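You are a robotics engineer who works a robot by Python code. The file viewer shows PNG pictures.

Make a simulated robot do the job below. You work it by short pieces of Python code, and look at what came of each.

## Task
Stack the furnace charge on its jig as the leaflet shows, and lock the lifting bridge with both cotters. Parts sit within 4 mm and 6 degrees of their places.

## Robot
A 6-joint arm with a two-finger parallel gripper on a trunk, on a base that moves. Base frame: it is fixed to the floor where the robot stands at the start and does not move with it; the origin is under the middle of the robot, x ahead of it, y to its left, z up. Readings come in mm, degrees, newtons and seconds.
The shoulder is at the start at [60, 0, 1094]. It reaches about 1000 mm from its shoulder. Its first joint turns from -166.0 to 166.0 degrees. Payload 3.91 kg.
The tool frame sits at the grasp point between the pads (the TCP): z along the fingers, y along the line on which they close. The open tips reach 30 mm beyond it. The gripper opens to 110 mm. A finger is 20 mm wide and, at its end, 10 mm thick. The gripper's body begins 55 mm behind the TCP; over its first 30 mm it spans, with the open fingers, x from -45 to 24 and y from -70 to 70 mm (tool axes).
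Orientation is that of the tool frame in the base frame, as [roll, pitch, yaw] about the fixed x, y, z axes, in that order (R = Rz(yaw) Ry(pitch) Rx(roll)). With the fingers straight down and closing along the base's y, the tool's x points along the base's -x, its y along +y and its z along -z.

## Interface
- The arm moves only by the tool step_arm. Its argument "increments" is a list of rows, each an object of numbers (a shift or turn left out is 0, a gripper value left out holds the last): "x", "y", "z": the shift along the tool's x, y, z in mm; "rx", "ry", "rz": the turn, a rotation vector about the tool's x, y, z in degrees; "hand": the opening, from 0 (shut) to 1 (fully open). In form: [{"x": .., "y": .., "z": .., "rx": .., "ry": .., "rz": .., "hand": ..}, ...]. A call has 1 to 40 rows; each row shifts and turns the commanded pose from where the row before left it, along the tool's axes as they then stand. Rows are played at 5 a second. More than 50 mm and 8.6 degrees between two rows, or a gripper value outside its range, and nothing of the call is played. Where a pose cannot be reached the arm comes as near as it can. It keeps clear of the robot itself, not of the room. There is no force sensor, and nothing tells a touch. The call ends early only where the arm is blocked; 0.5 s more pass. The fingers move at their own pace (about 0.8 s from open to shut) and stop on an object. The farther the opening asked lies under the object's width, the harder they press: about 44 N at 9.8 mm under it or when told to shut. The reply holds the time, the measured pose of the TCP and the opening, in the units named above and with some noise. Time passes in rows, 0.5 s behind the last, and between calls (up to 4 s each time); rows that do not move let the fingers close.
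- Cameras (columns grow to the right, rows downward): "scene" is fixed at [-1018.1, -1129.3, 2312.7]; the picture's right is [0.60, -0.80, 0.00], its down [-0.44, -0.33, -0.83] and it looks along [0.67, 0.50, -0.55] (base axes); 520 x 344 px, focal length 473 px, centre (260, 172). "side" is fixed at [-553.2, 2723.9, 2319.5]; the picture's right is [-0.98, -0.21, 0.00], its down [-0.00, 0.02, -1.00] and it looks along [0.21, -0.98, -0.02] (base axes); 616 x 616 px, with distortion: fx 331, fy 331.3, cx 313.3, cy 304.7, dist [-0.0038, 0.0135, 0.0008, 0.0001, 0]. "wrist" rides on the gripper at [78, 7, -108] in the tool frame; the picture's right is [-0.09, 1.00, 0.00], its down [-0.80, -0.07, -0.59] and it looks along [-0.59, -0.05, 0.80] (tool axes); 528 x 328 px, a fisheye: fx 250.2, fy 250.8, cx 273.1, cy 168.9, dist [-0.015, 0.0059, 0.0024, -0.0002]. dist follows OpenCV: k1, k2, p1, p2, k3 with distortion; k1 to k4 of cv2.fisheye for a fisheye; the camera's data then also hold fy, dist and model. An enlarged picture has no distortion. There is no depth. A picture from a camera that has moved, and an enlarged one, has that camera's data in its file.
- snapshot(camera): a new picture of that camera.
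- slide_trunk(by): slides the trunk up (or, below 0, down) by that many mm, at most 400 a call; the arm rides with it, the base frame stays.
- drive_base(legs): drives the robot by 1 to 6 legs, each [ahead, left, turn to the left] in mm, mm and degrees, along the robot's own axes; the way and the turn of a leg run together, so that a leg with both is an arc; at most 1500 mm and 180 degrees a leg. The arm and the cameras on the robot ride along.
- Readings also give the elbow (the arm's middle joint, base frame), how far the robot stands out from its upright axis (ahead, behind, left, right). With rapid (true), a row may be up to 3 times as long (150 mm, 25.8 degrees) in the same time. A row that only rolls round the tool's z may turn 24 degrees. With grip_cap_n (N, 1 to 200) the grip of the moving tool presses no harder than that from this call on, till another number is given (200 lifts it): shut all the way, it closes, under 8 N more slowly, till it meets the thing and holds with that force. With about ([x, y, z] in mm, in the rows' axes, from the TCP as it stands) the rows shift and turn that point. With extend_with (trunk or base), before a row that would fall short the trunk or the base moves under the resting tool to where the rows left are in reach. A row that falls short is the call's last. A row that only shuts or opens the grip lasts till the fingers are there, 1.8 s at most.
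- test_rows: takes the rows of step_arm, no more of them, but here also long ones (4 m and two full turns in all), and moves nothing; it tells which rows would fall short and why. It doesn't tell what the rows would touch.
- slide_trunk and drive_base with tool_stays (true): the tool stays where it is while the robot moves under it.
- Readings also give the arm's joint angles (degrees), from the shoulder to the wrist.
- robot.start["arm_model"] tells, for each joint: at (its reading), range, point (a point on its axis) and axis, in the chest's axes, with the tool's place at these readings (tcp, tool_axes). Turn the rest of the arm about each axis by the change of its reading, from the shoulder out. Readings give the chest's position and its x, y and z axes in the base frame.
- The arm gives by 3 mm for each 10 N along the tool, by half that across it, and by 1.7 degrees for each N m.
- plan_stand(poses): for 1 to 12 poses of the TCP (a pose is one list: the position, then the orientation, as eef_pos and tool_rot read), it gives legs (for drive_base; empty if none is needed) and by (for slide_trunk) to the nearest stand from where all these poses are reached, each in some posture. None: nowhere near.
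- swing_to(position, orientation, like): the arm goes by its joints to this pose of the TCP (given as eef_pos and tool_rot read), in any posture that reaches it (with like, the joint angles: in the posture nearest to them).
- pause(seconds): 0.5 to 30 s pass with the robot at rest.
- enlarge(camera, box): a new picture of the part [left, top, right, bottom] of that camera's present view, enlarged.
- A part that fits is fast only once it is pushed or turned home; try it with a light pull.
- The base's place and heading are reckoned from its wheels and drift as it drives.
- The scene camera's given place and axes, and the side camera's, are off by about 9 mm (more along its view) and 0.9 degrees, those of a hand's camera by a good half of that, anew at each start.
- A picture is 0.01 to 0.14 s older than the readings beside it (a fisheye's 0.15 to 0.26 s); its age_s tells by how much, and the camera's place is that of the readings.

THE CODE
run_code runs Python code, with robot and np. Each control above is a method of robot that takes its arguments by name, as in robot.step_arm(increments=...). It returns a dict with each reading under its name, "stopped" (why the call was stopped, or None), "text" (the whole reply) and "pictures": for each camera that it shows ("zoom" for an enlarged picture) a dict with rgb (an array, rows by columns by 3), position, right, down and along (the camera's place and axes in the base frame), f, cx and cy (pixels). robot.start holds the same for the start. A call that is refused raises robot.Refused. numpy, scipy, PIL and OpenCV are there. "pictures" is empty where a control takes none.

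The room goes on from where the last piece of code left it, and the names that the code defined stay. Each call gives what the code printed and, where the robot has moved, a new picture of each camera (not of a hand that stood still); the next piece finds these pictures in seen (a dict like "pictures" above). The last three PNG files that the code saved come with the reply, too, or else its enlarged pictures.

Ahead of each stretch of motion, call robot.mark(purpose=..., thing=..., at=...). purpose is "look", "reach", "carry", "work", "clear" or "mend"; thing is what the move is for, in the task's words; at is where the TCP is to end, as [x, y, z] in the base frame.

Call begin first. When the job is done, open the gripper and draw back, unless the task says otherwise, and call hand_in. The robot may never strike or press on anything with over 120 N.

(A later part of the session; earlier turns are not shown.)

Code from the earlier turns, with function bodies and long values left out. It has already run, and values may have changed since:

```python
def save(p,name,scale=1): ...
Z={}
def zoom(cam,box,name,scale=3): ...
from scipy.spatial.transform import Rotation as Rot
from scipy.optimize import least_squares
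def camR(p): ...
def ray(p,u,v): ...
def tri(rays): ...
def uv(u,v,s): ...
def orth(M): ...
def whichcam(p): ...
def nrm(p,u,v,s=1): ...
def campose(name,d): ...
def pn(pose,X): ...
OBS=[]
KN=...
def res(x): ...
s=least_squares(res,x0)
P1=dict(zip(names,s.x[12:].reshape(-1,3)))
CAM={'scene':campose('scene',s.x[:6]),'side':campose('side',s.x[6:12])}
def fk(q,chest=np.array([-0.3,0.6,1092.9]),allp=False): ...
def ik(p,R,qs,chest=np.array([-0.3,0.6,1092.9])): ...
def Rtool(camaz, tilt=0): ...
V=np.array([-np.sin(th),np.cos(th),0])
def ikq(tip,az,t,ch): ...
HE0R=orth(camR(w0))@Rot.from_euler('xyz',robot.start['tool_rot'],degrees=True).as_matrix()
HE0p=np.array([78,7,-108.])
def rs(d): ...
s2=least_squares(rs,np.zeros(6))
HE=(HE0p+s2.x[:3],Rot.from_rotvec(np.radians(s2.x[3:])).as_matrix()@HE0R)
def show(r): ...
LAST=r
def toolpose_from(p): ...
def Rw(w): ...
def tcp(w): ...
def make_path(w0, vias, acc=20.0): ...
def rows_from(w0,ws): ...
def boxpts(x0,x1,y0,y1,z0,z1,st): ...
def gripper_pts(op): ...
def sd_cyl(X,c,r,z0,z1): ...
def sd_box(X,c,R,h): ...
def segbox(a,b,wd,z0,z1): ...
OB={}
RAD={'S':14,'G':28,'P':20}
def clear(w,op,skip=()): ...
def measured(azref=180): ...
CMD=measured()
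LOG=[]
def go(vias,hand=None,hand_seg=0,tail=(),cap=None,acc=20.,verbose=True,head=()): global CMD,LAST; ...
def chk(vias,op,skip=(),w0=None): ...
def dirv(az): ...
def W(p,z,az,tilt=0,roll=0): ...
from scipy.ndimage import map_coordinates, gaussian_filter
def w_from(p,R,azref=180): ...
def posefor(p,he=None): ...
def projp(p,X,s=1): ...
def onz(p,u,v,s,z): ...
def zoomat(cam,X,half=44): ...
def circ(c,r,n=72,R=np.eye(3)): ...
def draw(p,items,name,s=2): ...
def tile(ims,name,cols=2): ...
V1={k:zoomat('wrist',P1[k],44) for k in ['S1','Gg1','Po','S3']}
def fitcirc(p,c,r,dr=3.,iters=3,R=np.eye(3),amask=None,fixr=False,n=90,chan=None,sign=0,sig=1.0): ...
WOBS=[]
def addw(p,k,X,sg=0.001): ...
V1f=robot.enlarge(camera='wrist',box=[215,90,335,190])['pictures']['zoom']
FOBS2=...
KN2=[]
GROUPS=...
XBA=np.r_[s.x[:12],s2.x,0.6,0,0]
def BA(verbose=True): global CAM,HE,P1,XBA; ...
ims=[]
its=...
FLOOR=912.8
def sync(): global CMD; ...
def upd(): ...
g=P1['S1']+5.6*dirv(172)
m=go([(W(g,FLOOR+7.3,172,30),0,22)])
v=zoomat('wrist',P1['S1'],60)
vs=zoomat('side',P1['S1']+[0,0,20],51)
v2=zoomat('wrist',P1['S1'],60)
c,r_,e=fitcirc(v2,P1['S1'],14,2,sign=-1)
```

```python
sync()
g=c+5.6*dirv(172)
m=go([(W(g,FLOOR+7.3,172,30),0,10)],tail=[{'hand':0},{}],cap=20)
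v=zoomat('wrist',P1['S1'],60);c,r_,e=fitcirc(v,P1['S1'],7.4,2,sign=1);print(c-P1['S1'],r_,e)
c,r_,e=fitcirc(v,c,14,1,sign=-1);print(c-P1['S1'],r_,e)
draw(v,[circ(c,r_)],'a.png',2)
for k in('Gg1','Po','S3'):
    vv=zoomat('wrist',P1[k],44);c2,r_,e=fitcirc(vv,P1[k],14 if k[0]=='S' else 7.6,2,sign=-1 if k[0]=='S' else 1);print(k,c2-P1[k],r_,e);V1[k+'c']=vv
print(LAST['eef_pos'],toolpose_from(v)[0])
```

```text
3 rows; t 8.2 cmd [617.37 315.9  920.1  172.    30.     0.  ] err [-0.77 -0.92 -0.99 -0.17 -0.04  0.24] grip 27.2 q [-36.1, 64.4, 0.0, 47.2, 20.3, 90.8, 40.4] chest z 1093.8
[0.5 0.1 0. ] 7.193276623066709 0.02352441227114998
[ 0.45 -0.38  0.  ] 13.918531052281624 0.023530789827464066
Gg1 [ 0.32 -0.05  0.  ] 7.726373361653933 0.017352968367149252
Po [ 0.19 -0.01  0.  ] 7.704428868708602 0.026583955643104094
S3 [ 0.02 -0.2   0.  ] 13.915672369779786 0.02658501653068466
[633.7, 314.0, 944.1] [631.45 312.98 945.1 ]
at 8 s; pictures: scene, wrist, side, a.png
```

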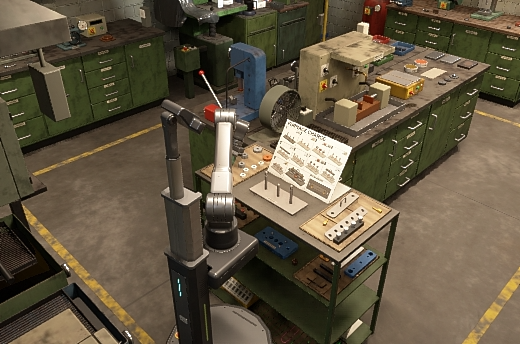

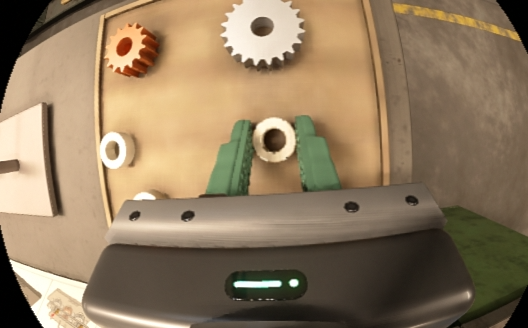

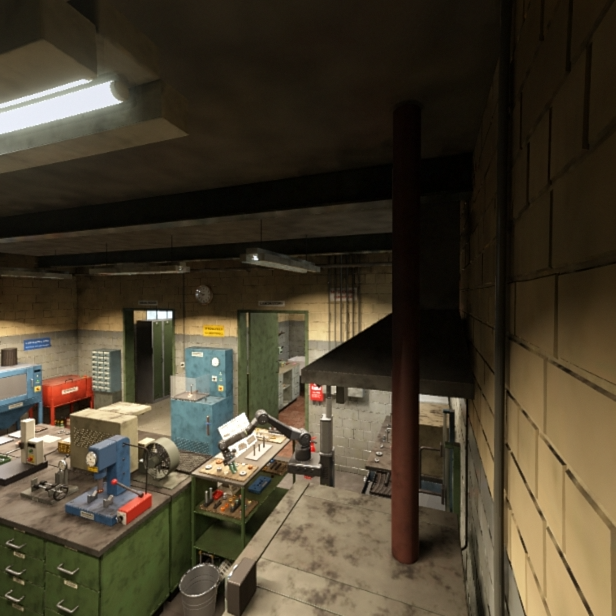

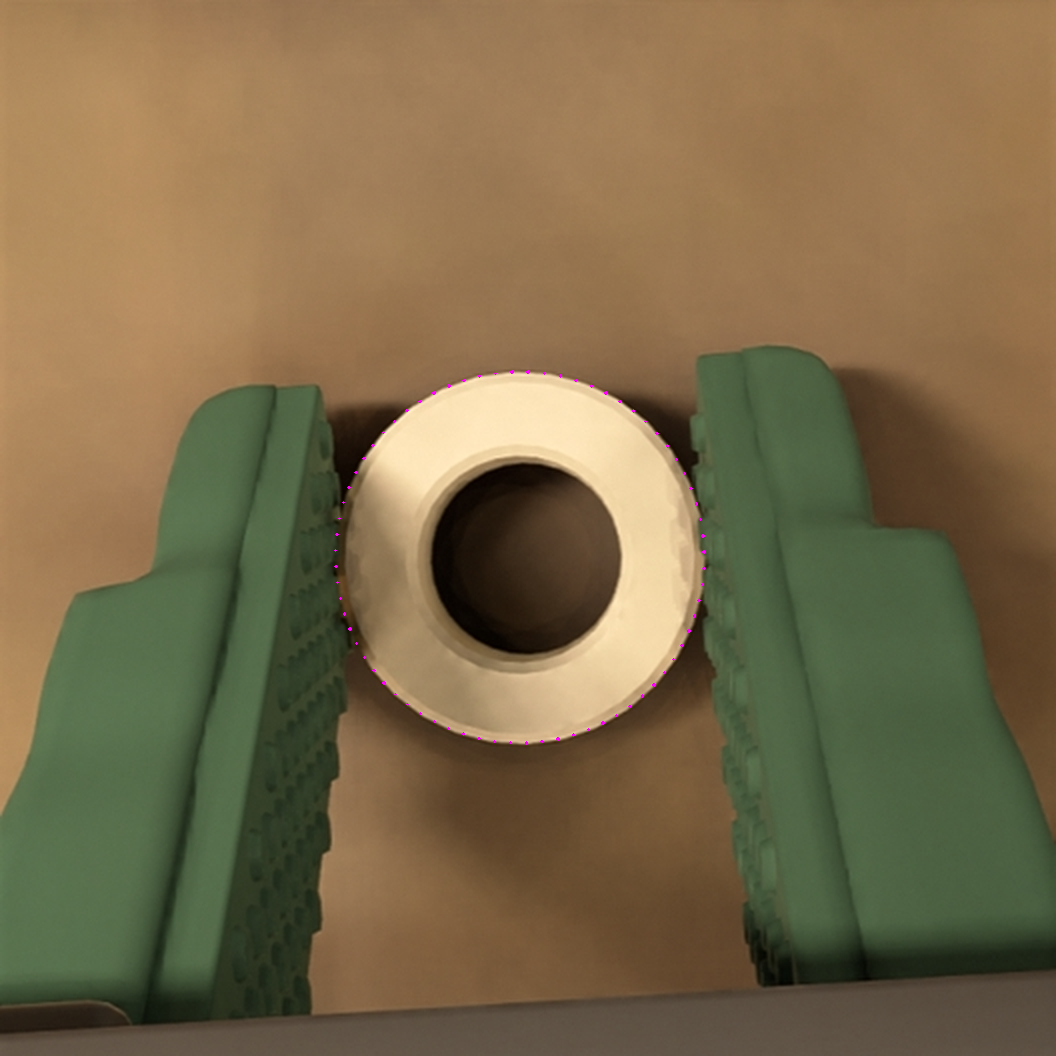

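```python
OFF=np.array([-.5,.45,.3])
def toolpose_from(p):
    R=orth(camR(p)).T@HE0R; return np.array(p['position'],float)-R@HE0p+R@OFF,R
WOBS=[((tp+tR@OFF,tR),k,m_,sg) for (tp,tR),k,m_,sg in WOBS]
for k in('Gg1','Po','S3'):
    for sfx in 'bc':
        vv=V1[k+sfx];c2,r_,e=fitcirc(vv,P1[k],14 if k[0]=='S' else 7.6,2.5,sign=-1 if k[0]=='S' else 1);addw(vv,k,c2)
def BA(verbose=True,showk=('S1','Gg1','Po','Gg2','tL','tM','tR','pin1','cFL')):
    global XBA,P1,CAM,HE
    names=list(P1);keys=[]
    for o in WOBS:
        kk=tuple(np.round(o[0][0],2))
        if kk not in keys: keys.append(kk)
    vi=[keys.index(tuple(np.round(o[0][0],2))) for o in WOBS];n0=21+3*len(names)
    def res(x):
        C={'scene':campose('scene',x[:6]),'side':campose('side',x[6:12])};he=(HE0p+x[12:15],Rot.from_rotvec(np.radians(x[15:18])).as_matrix()@HE0R);P=dict(zip(names,x[21:n0].reshape(-1,3)));N=x[n0:].reshape(-1,3)
        r=[x[:3]/9,x[3:6]/.7,x[6:9]/9,x[9:12]/.7,x[12:15]/5,x[15:18]/.5,[(x[18]-.6)/.3],x[19:21]/3,x[n0:]/.6]
        for c,k,m,sg in OBS: r.append((pn(C[c],P[k])-m)/sg)
        for c,X,m,sg in KN: r.append((pn(C[c],np.array(X)+[x[19],x[20],0])-m)/sg)
        for c,X,m,sg in KN2: r.append((pn(C[c],np.array(X))-m)/sg)
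        for a,sgn,op,m in FOBS2: r.append((pn(he,np.array([a*.985,sgn*(op/2+x[18]),30]))-m)/.002)
        for ((tp,tR),k,m,sg),i in zip(WOBS,vi): r.append((pn((tp+N[i]+tR@he[0],he[1]@tR.T),P[k])-m)/sg)
        for g in GROUPS:
            z=np.array([P[k][2] for k in g]);r.append((z-z.mean())/.15)
        r.append(((P['tL']+P['tR'])/2-P['tM'])[:2]/.1)
        return np.concatenate(r)
    sol=least_squares(res,np.r_[XBA,np.array([P1[k] for k in names]).ravel(),np.zeros(3*len(keys))],loss='soft_l1',f_scale=2.);x=sol.x;XBA=x[:21]
    P1=dict(zip(names,x[21:n0].reshape(-1,3)));CAM={'scene':campose('scene',x[:6]),'side':campose('side',x[6:12])};HE=(HE0p+x[12:15],Rot.from_rotvec(np.radians(x[15:18])).as_matrix()@HE0R)
    sd=np.sqrt(np.diag(np.linalg.inv(sol.jac.T@sol.jac)));upd()
    if verbose:
        print('cost',round(sol.cost,1),len(sol.fun),'HE',x[12:18],'sd',sd[12:18],x[18:21]);print('view noise',x[n0:].reshape(-1,3).round(1).tolist())
        for i,k in enumerate(names):
            if k in showk: print(k,P1[k],sd[21+3*i:24+3*i])
BA()
def measured(azref=180):
    p=robot.snapshot(camera='wrist')['pictures']['wrist'];tp,R=toolpose_from(p);return w_from((tp+np.array(LAST['eef_pos']))/2,R,azref)
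def sync(gain=.4):
    global CMD
    CMD=CMD+gain*(measured(CMD[3])-CMD);return CMD
sync(.6);print(CMD)
def totool(v,X): tp,R=toolpose_from(v);return R.T@(np.asarray(X)-tp)
def place_w(pt_tool,X,az,tilt=0,roll=0):
    w=np.array([0,0,0,az,tilt,roll],float);R=Rw(w);w[:3]=np.asarray(X)-R@(pt_tool-[0,0,30]);return w
c,r_,e=fitcirc(v,P1['S1'],14,1.5,sign=-1);HELD=totool(v,c);print('ring top in tool',HELD,r_)
del OB['S1']
hov=place_w(HELD,P1['tL']+[0,0,13+12],172,30);print(hov)
vias=[(W(CMD,1075,172,30),110,44),(hov,0,44)]
chk(vias,28)
robot.mark(purpose='carry',thing='first spacer onto the left post',at=tcp(place_w(HELD,[*P1['tL'][:2],934],172,30))[0].round().tolist())
m=go(vias)
tp,R=toolpose_from(robot.snapshot(camera='wrist')['pictures']['wrist'])
v=zoomat('wrist',tp+R@HELD,44);draw(v,[circ(tp+R@HELD,14),circ(P1['tL'],3.5,36),circ(P1['tL']-[0,0,5],7,36)],'a.png',2)
vs=zoomat('scene',P1['tL'],43);save(vs,'b.png',3)
```

```text
cost 12.2 208 HE [-0.69 -0.95 -5.9   0.43 -0.14  0.21] sd [0.99 0.89 0.81 0.36 0.29 0.14] [ 0.68 -0.73 -0.79]
view noise [[0.4, 0.2, 0.0], [-0.6, -0.4, -0.2], [0.2, 0.3, 0.1]]
Gg1 [547.54 323.39 928.4 ] [0.53 0.42 0.95]
Po [529.47 223.69 934.33] [0.59 0.56 0.92]
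S1 [622.62 315.11 925.81] [0.43 0.41 0.95]
Gg2 [862.59 293.9  928.41] [0.95 0.93 0.98]
tL [ 576.17   23.28 1026.39] [0.97 1.1  0.99]
tM [564.51 -60.47 992.88] [1.02 1.22 1.07]
tR [ 552.87 -144.21 1026.36] [1.24 1.48 1.  ]
cFL [526.62  92.95 918.16] [2.06 2.07 1.53]
pin1 [ 612.84 -485.22  961.65] [2.   2.23 1.44]
[617.69 315.78 919.05 171.9   29.98   0.14]
ring top in tool [-1.38 -0.1  20.88] 13.910091449487567
[ 570.48   24.18 1044.18  172.     30.      0.  ]
min clearance (np.float64(13.7), 'tL') rows 12
12 rows; t 11.4 cmd [ 570.48   24.18 1044.18  172.     30.      0.  ] err [-0.28 -1.21 -2.28  0.15  0.1  -0.34] grip 27.2 q [-12.7, 39.3, 0.0, 76.2, 10.5, 92.8, 18.6] chest z 1093.2
at 11 s; pictures: scene, wrist, side, a.png, b.png
```

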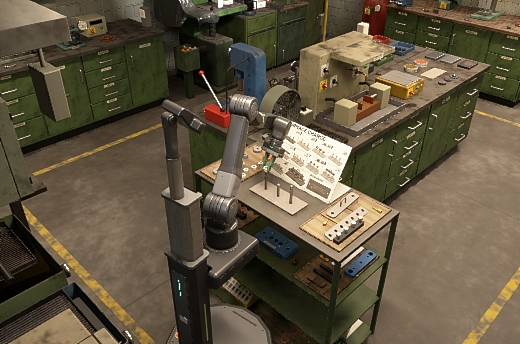

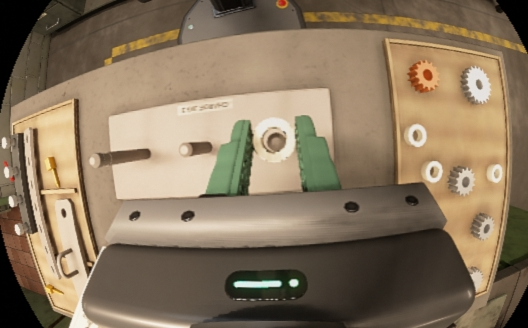

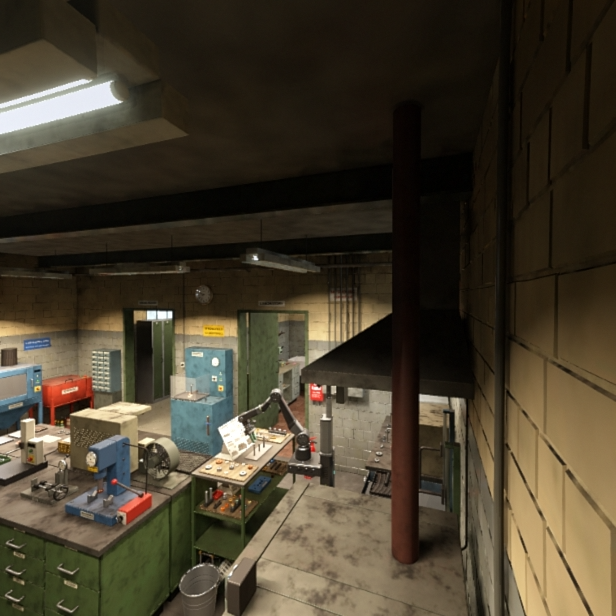

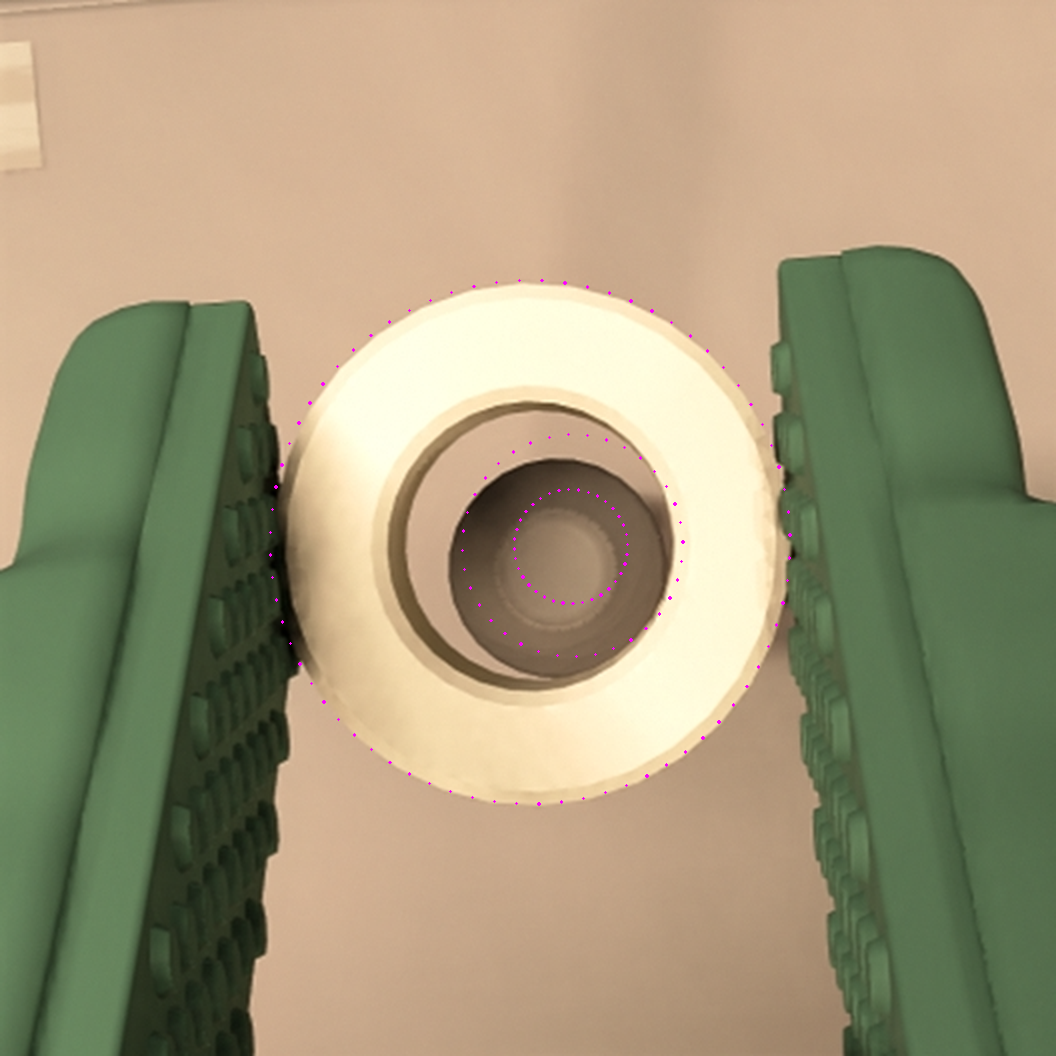

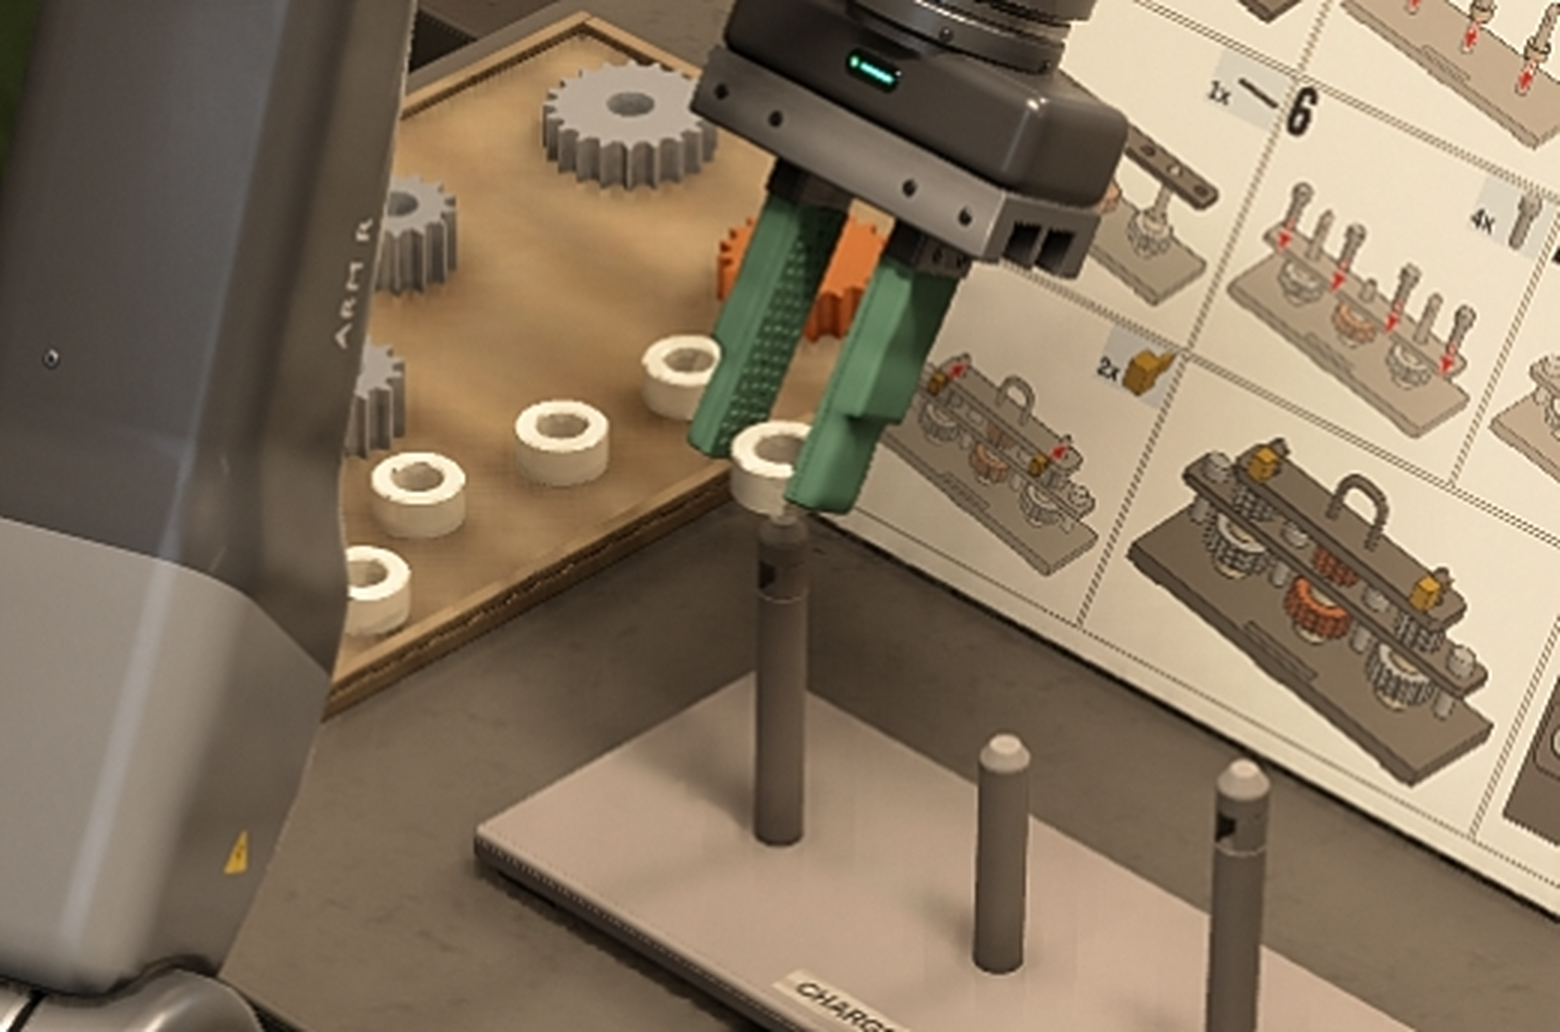

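```python
cp,rp,e=fitcirc(v,P1['tL']+[1.3,-1,-5],6.9,1.,sign=1,amask=lambda a:(a>150)&(a<340));print('post',cp,rp,e)
ci,ri,e=fitcirc(v,tp+R@HELD,14,1.,sign=-1);print('ring',ci,ri,e, 'tool',totool(v,ci))
addw(v,'tL',np.r_[cp[:2],P1['tL'][2]])
V2={};ims=[]
for k in ['tM','tR','Po','Gg1','S3','S4','Pg1','S2','Pg2']:
    vv=zoomat('wrist',P1[k],30);V2[k]=vv
    if k[0]=='t': c2,r_,e=fitcirc(vv,P1[k],3.6,2,sign=-1)
    else: c2,r_,e=fitcirc(vv,P1[k],14 if k[0]=='S' else 7.7,2.5,sign=-1 if k[0]=='S' else 1)
    print(k,c2-P1[k],round(r_,2),round(e,3));V2[k+'c']=c2;ims.append(draw(vv,[circ(c2,r_,36)],None,1))
tile(ims,'a.png',3)
```

```text
post [ 577.35   22.05 1021.39] 6.941739108487014 0.020090621425569062
ring [ 575.67   21.64 1049.34] 13.916701184159738 0.02311421192774553 tool [-1.46 -0.03 20.83]
tM [ 1.41 -1.    0.  ] 4.2 0.022
tR [ 1.31 -1.18  0.  ] 3.78 0.071
Po [ 1.7  -1.16  0.  ] 7.73 0.024
Gg1 [ 1.56 -1.1   0.  ] 7.69 0.044
S3 [ 1.73 -1.08  0.  ] 13.91 0.03
S4 [ 1.7  -0.97  0.  ] 13.92 0.039
Pg1 [ 1.66 -0.52  0.  ] 7.75 0.04
S2 [ 1.78 -0.76  0.  ] 13.95 0.077
Pg2 [ 1.95 -0.37  0.  ] 7.75 0.069
at 11 s; pictures: a.png
```

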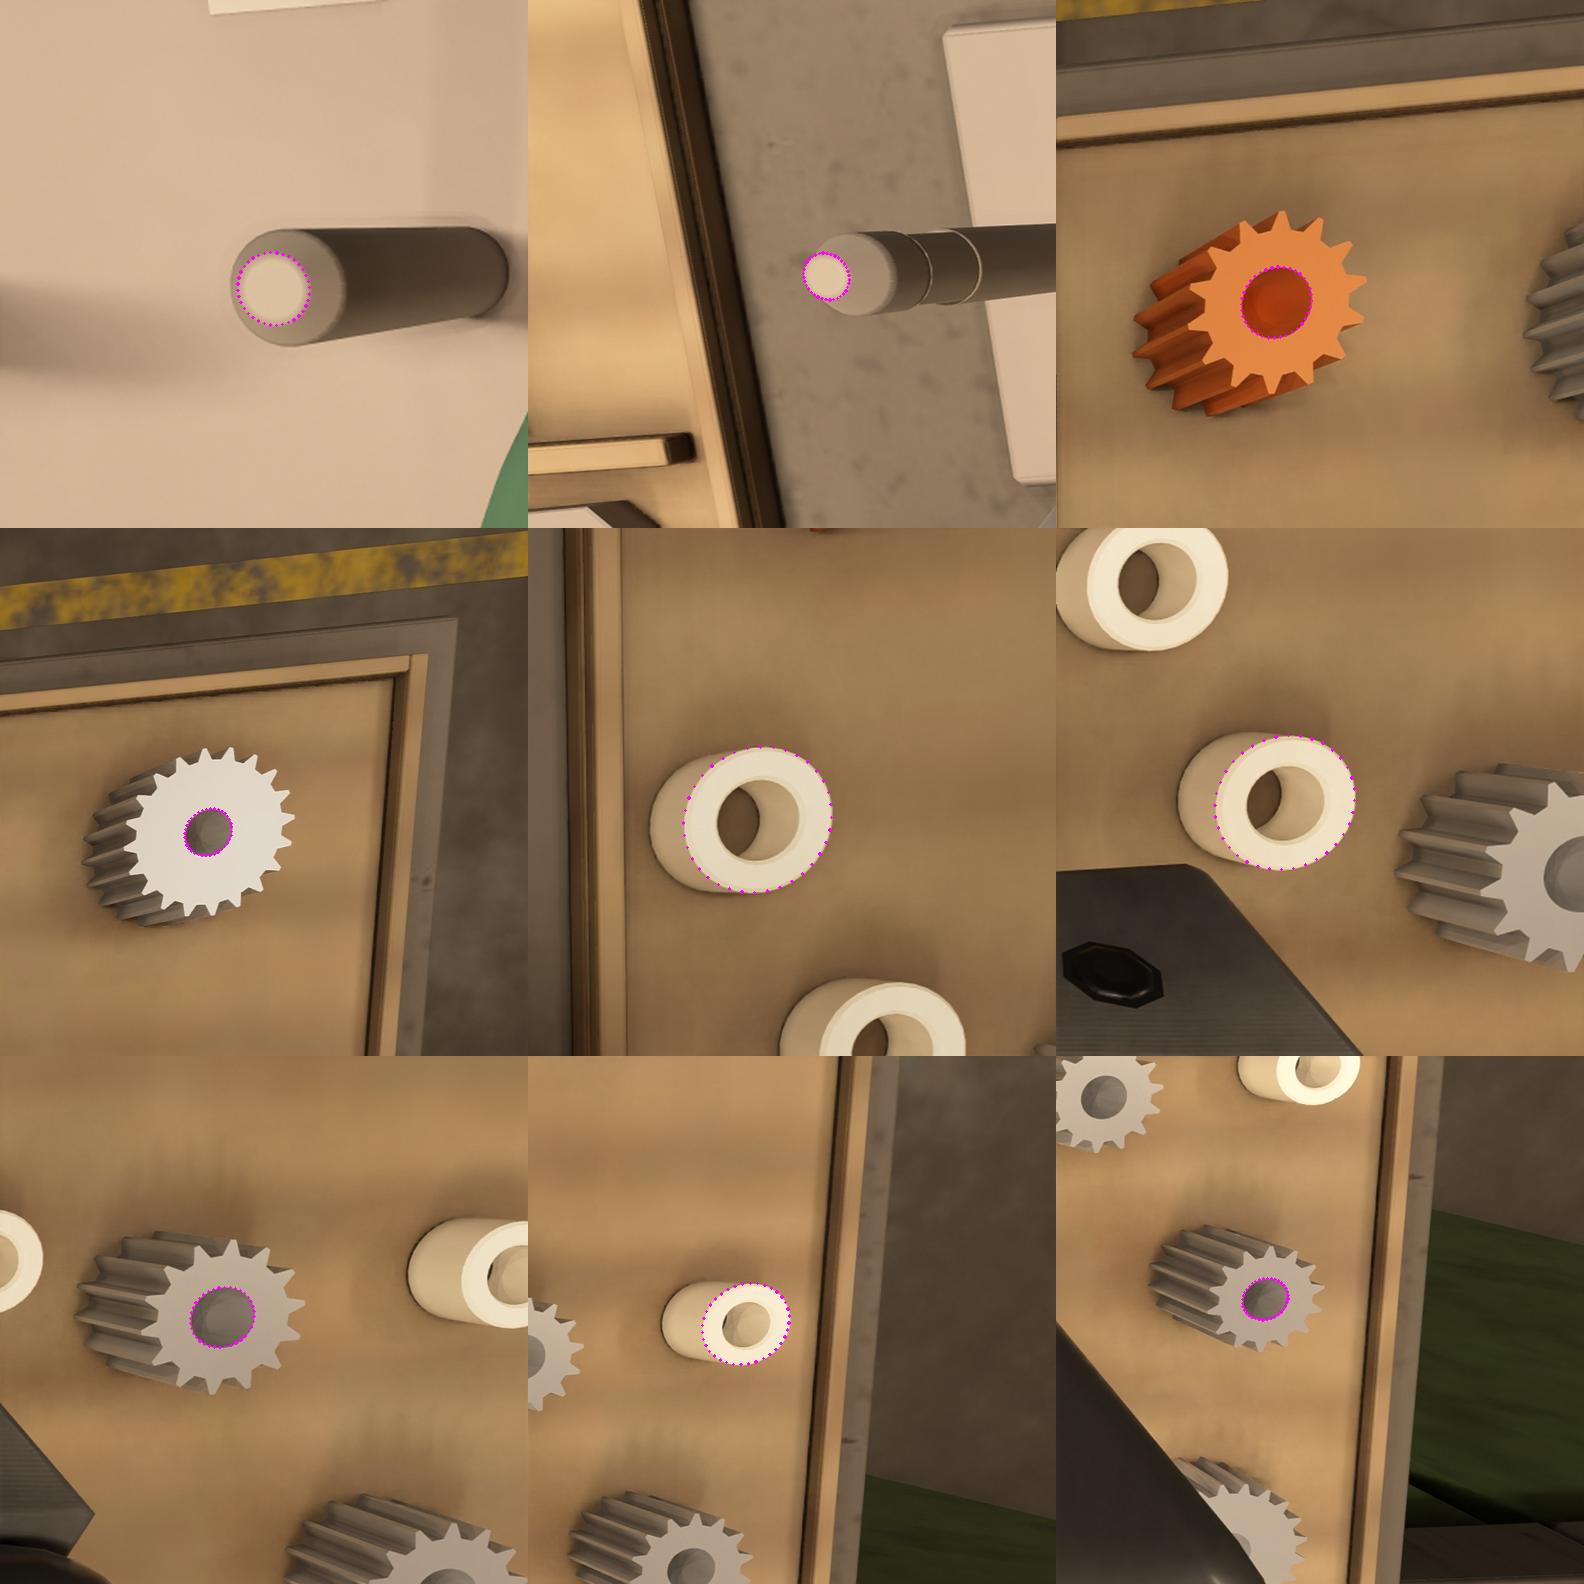

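```python
for k in ['tM','tR','Po','Gg1','S3','S4','Pg1','S2','Pg2']: addw(V2[k],k,V2[k+'c'],.001 if k[0]!='t' else .0015)
def fitz(p,cxy,r,z0,dz=4,amask=None):
    img=gaussian_filter(np.asarray(p['rgb']).astype(float),(1,1,0));a=np.arange(0,360,4.)
    if amask is not None: a=a[amask(a)]
    D=np.c_[np.cos(np.radians(a)),np.sin(np.radians(a)),0*a];zs=np.arange(z0-dz,z0+dz,.1);sc=[]
    for z in zs:
        c=np.r_[cxy[:2],z];q1=projp(p,c+D*(r+.15));q0_=projp(p,c+D*(r-.15))
        sc.append(np.abs(sum(map_coordinates(img[...,i],q1.T[::-1],order=1)-map_coordinates(img[...,i],q0_.T[::-1],order=1) for i in range(3))).mean())
    return zs[np.argmax(sc)]
print('plate z',fitz(V2['tM'],V2['tMc'],6.95,920,5,lambda a:(a>30)&(a<135)),'shoulder M',fitz(V2['tM'],V2['tMc'],6.95,988,3,lambda a:(a>30)&(a<135)),P1['tM'][2],'shoulder R',fitz(V2['tR'],V2['tRc'],6.95,1021,3,lambda a:(a>30)&(a<135)),P1['tR'][2])
print('floor',fitz(V2['S3'],V2['S3c'],13.95,913,3,lambda a:(a>210)&(a<310)),P1['S3'][2],fitz(V2['S4'],V2['S4c'],13.95,913,3,lambda a:(a>210)&(a<310)))
print('slot',fitz(V2['tR'],V2['tRc'],6.95,1013,4,lambda a:(a>50)&(a<115)),fitz(V2['tR'],V2['tRc'],6.95,1002,4,lambda a:(a>50)&(a<115)))
d=cp-ci
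BA()
```

```text
plate z 921.0000000000014 shoulder M 989.0000000000009 992.8767737331391 shoulder R 1021.1000000000007 1026.36344184185
floor 913.8000000000009 925.829965497838 913.7000000000008
slot 1014.5000000000013 1004.0000000000014
cost 14.5 231 HE [-1.24 -0.95 -6.2   0.21 -0.14  0.32] sd [0.46 0.29 0.63 0.12 0.08 0.09] [ 0.69 -0.72 -1.39]
view noise [[0.7, 0.0, 0.1], [-0.5, -0.5, -0.3], [0.4, 0.2, 0.1], [-0.6, 0.3, 0.1]]
Gg1 [547.51 323.18 928.23] [0.44 0.39 0.82]
Po [529.61 223.21 934.2 ] [0.43 0.4  0.77]
S1 [622.8  315.02 925.54] [0.41 0.39 0.81]
Gg2 [862.87 294.03 928.23] [0.84 0.8  0.85]
tL [ 576.68   22.44 1026.3 ] [0.55 0.56 0.84]
tM [565.23 -61.34 992.59] [0.63 0.7  0.92]
tR [ 553.78 -145.13 1026.27] [0.76 0.92 0.84]
cFL [526.99  92.31 917.93] [2.01 1.98 1.45]
pin1 [ 614.01 -486.63  961.52] [1.57 1.52 1.3 ]
at 11 s; pictures: none, as the robot has not moved
```

```python
PLATE=920.7;FLOOR=913.0
err=LOG[-1][1]-LOG[-1][0]
x1=CMD+np.r_[d[:2],-5,0,0,0];x2=x1.copy();x2[2]=CMD[2]-26;x3=x1.copy();x3[2]=919.05+(PLATE-FLOOR)-0.5*err[2]
vias=[(x1,3,10),(x2,0,11),(x3,0,26)]
print([clear(x3,28),clear(x3,44)])
m=go(vias)
tp,R=toolpose_from(robot.snapshot(camera='wrist')['pictures']['wrist'])
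vs=zoomat('scene',P1['tL']-[0,0,50],43);draw(vs,[circ([*P1['tL'][:2],PLATE],14,36)],'b.png',3)
vs=zoomat('side',P1['tL']-[0,0,30],40);draw(vs,[circ([*P1['tL'][:2],PLATE],14,24)],'c.png',2)
```

```text
[(np.float64(5.5), 'tL'), (np.float64(9.9), 'tL')]
7 rows; t 13.2 cmd [572.16  24.59 927.89 172.    30.     0.  ] err [ 0.37 -1.28 -1.5  -0.09  0.29 -0.03] grip 27.2 q [-12.9, 50.1, 0.0, 79.5, 10.6, 79.0, 16.2] chest z 1093.2
at 13 s; pictures: scene, wrist, side, b.png, c.png
```

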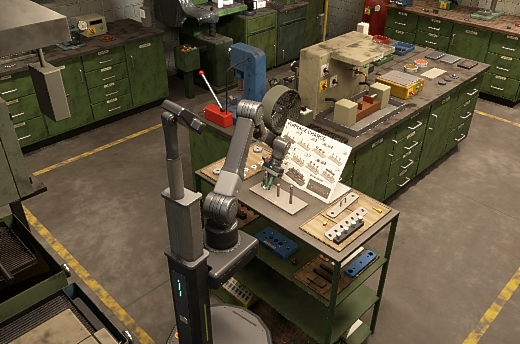

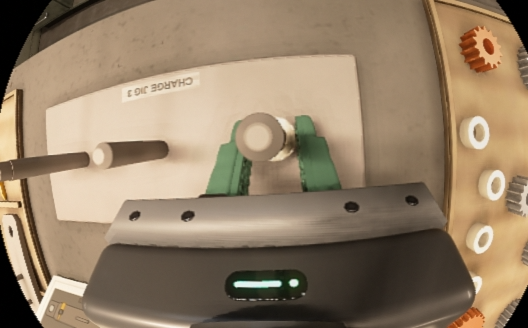

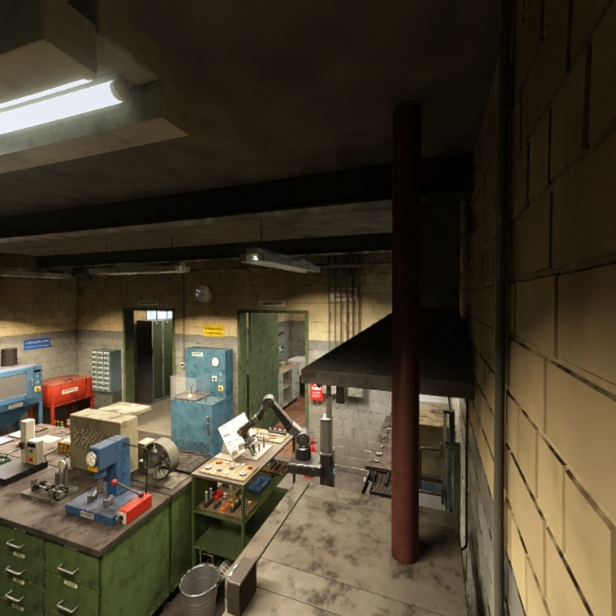

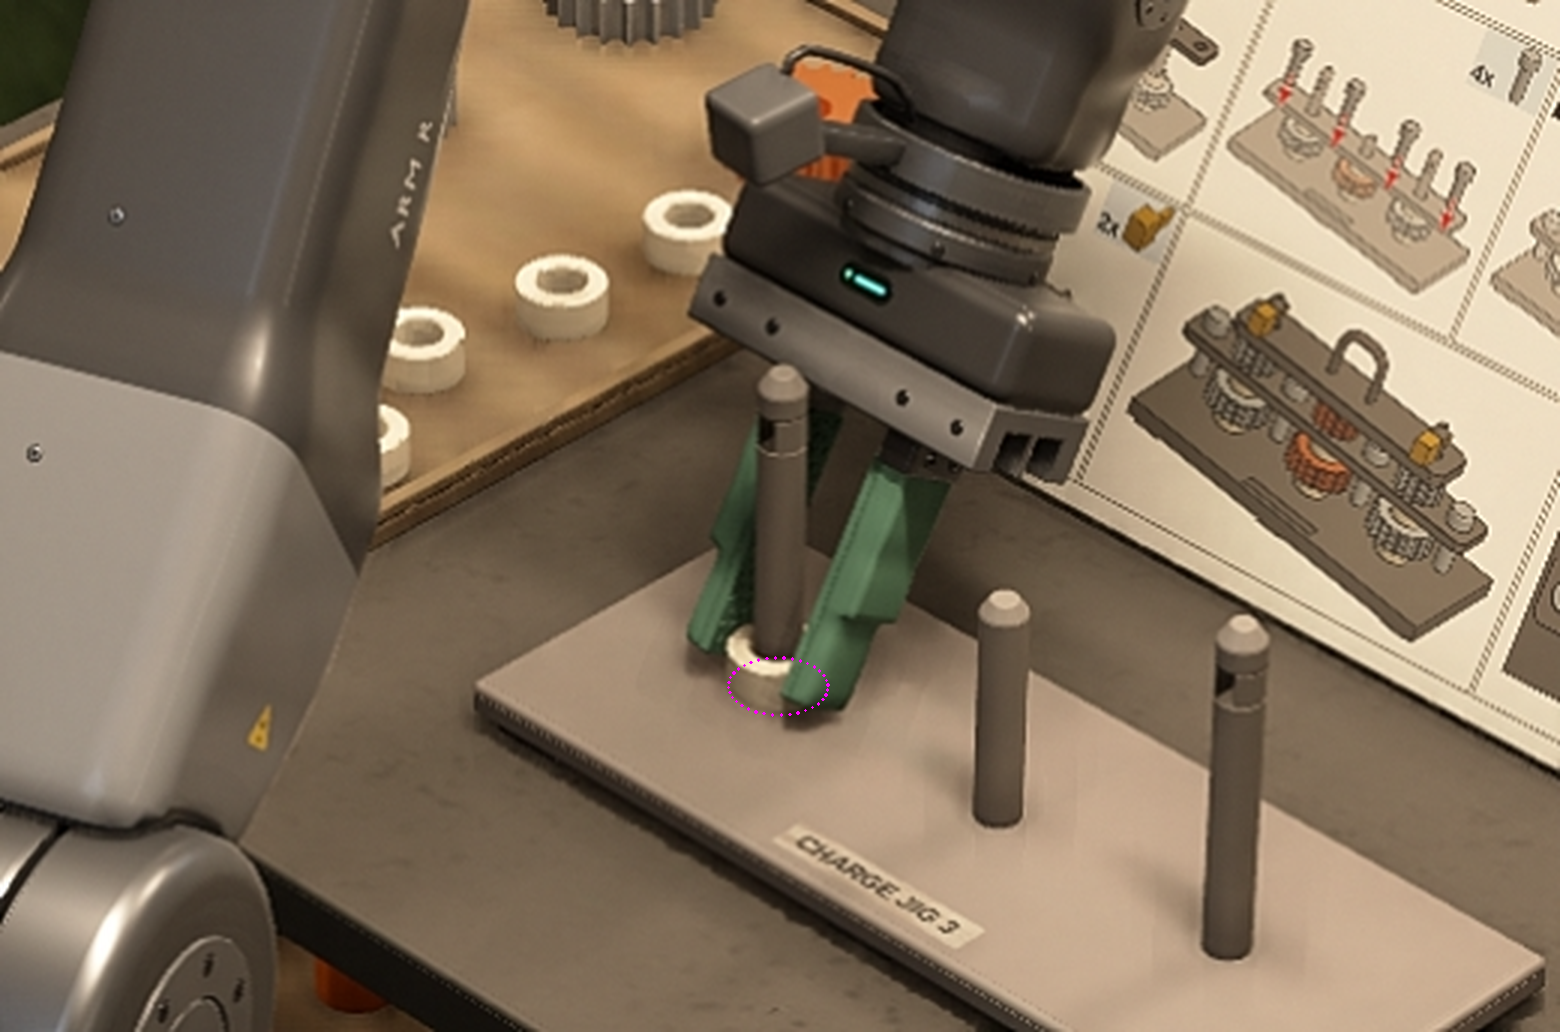

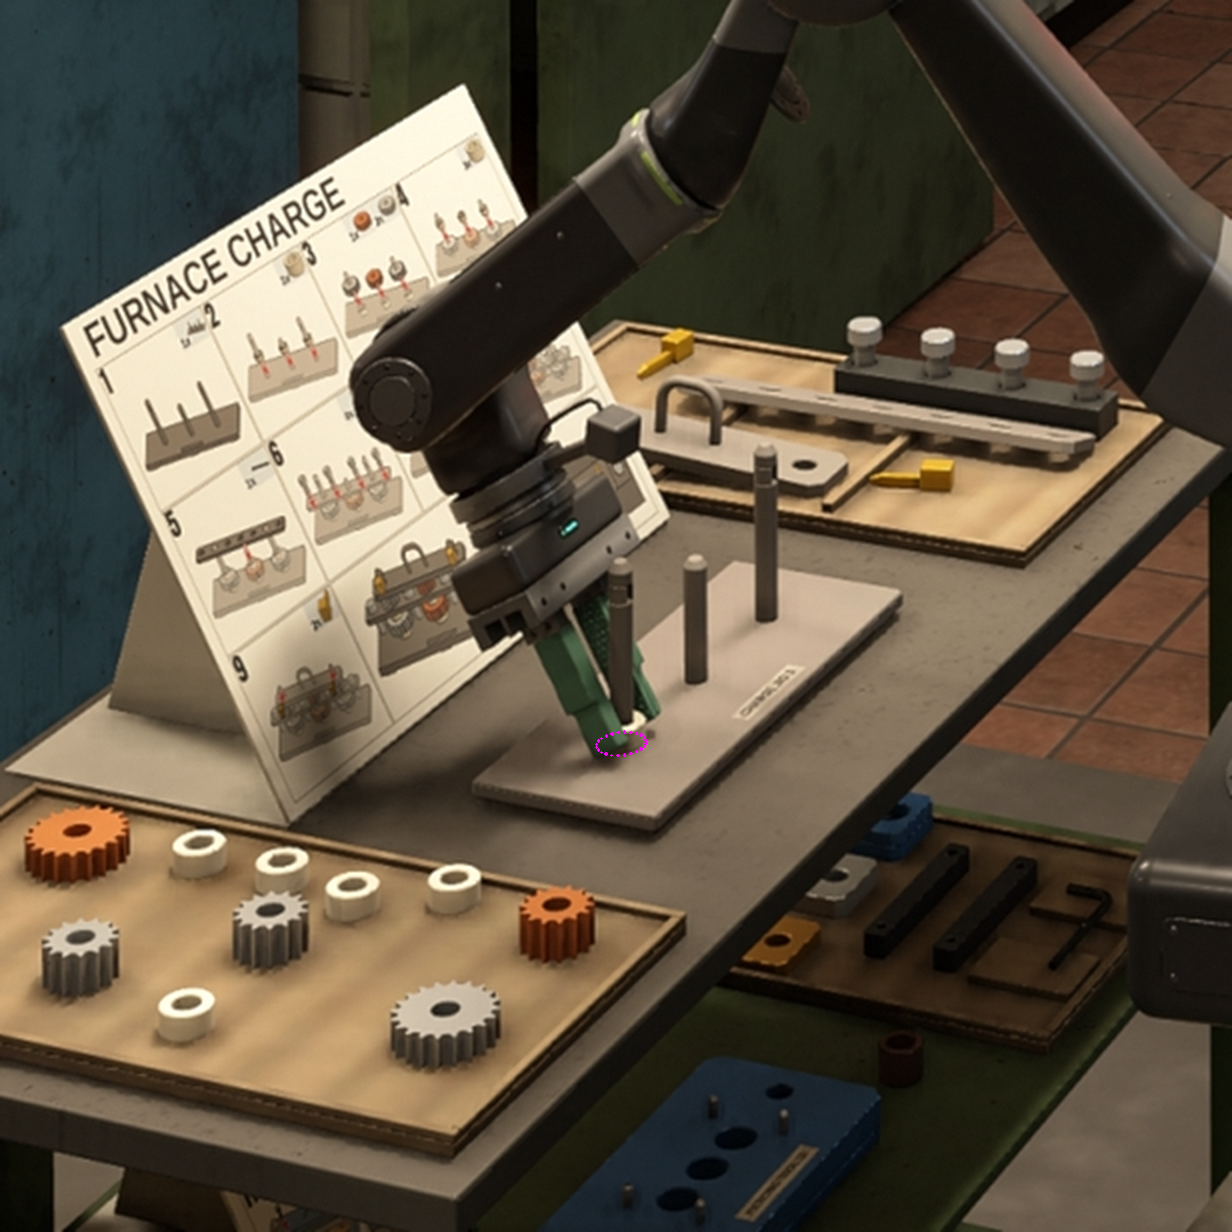

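```python
for u_,v_ in [(96,100),(98,450),(66,100),(72,450)]: print(onz(V2['S3'],u_,v_,1,917.5), (onz(V2['S3'],u_,v_,1,917.5)-P1['S3']-[1.7,-1.1,0])@V)
for u_,v_ in [(322,50),(296,480),(309,50),(281,480)]: print(onz(V2['S2'],u_,v_,1,917.5), (onz(V2['S2'],u_,v_,1,917.5)-P1['S2']-[1.7,-1.1,0])@V)
for i in range(4): print(OB['rim%d'%i][1],(OB['rim%d'%i][1]-P1['S3'])@V,(OB['rim%d'%i][1]-P1['S2'])@V,OB['rim%d'%i][2][:,0])
ims=[]
for k in ['S3','S4','S5','Po','Gg1']:
    vv=zoomat('wrist',P1[k],30);c2,r_,e=fitcirc(vv,P1[k],14 if k[0]=='S' else 7.7,2.5,sign=-1 if k[0]=='S' else 1);print(k,c2-P1[k],round(r_,2),round(e,3));ims.append(draw(vv,[circ(c2,r_,36)],None,1))
    if e<.1 and k!='Gg1': addw(vv,k,c2)
for k,h in (('tL',5.2),('tM',3.8)):
    vv=zoomat('wrist',P1[k],40);c2,r_,e=fitcirc(vv,P1[k],3.5 if k=='tL' else 4.2,2.,sign=-1);print(k,c2-P1[k],round(r_,2),round(e,3));ims.append(draw(vv,[circ(c2,r_,36)],None,1));V2[k+'2']=(vv,c2)
tile(ims,'a.png',3)
vl=robot.enlarge(camera='wrist',box=[20,255,110,328])['pictures']['zoom'];save(vl,'b.png',2)
```

```text
[560.68 177.89 917.5 ] -20.256658806615548
[629.05 168.15 917.5 ] -20.508379307369108
[559.43 172.25 917.5 ] -26.019216027676812
[627.99 163.11 917.5 ] -25.644292588035736
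[618.41 388.87 917.5 ] 38.44297599528025
[768.69 371.26 917.5 ] 41.65565674106715
[617.52 384.81 917.5 ] 34.29114101053414
[767.7  366.26 917.5 ] 36.56390170836315
[488.4  299.68 913.25] 89.58668752375415 -68.62893324600145 [0.14 0.99 0.  ]
[708.15 381.95 913.25] 201.28246002625852 43.06683925650292 [ 0.99 -0.16  0.  ]
[895.88 243.67 913.25] 90.1185731475424 -68.09704762221321 [-0.15 -0.99  0.  ]
[676.13 161.4  913.25] -21.577199354961966 -179.79282012471757 [-0.99  0.11  0.  ]
S3 [ 0.77 -3.1   0.  ] 13.73 0.026
S4 [ 0.08 -3.5   0.  ] 13.75 0.04
S5 [-0.85 -3.48  0.  ] 13.73 0.046
Po [ 1.71 -3.38  0.  ] 7.58 0.07
Gg1 [ 1.54 -4.92  0.  ] 7.64 0.084
tL [ 1.05 -0.12  0.  ] 3.58 0.048
tM [1.16 1.24 0.  ] 4.18 0.082
at 13 s; pictures: a.png, b.png
```

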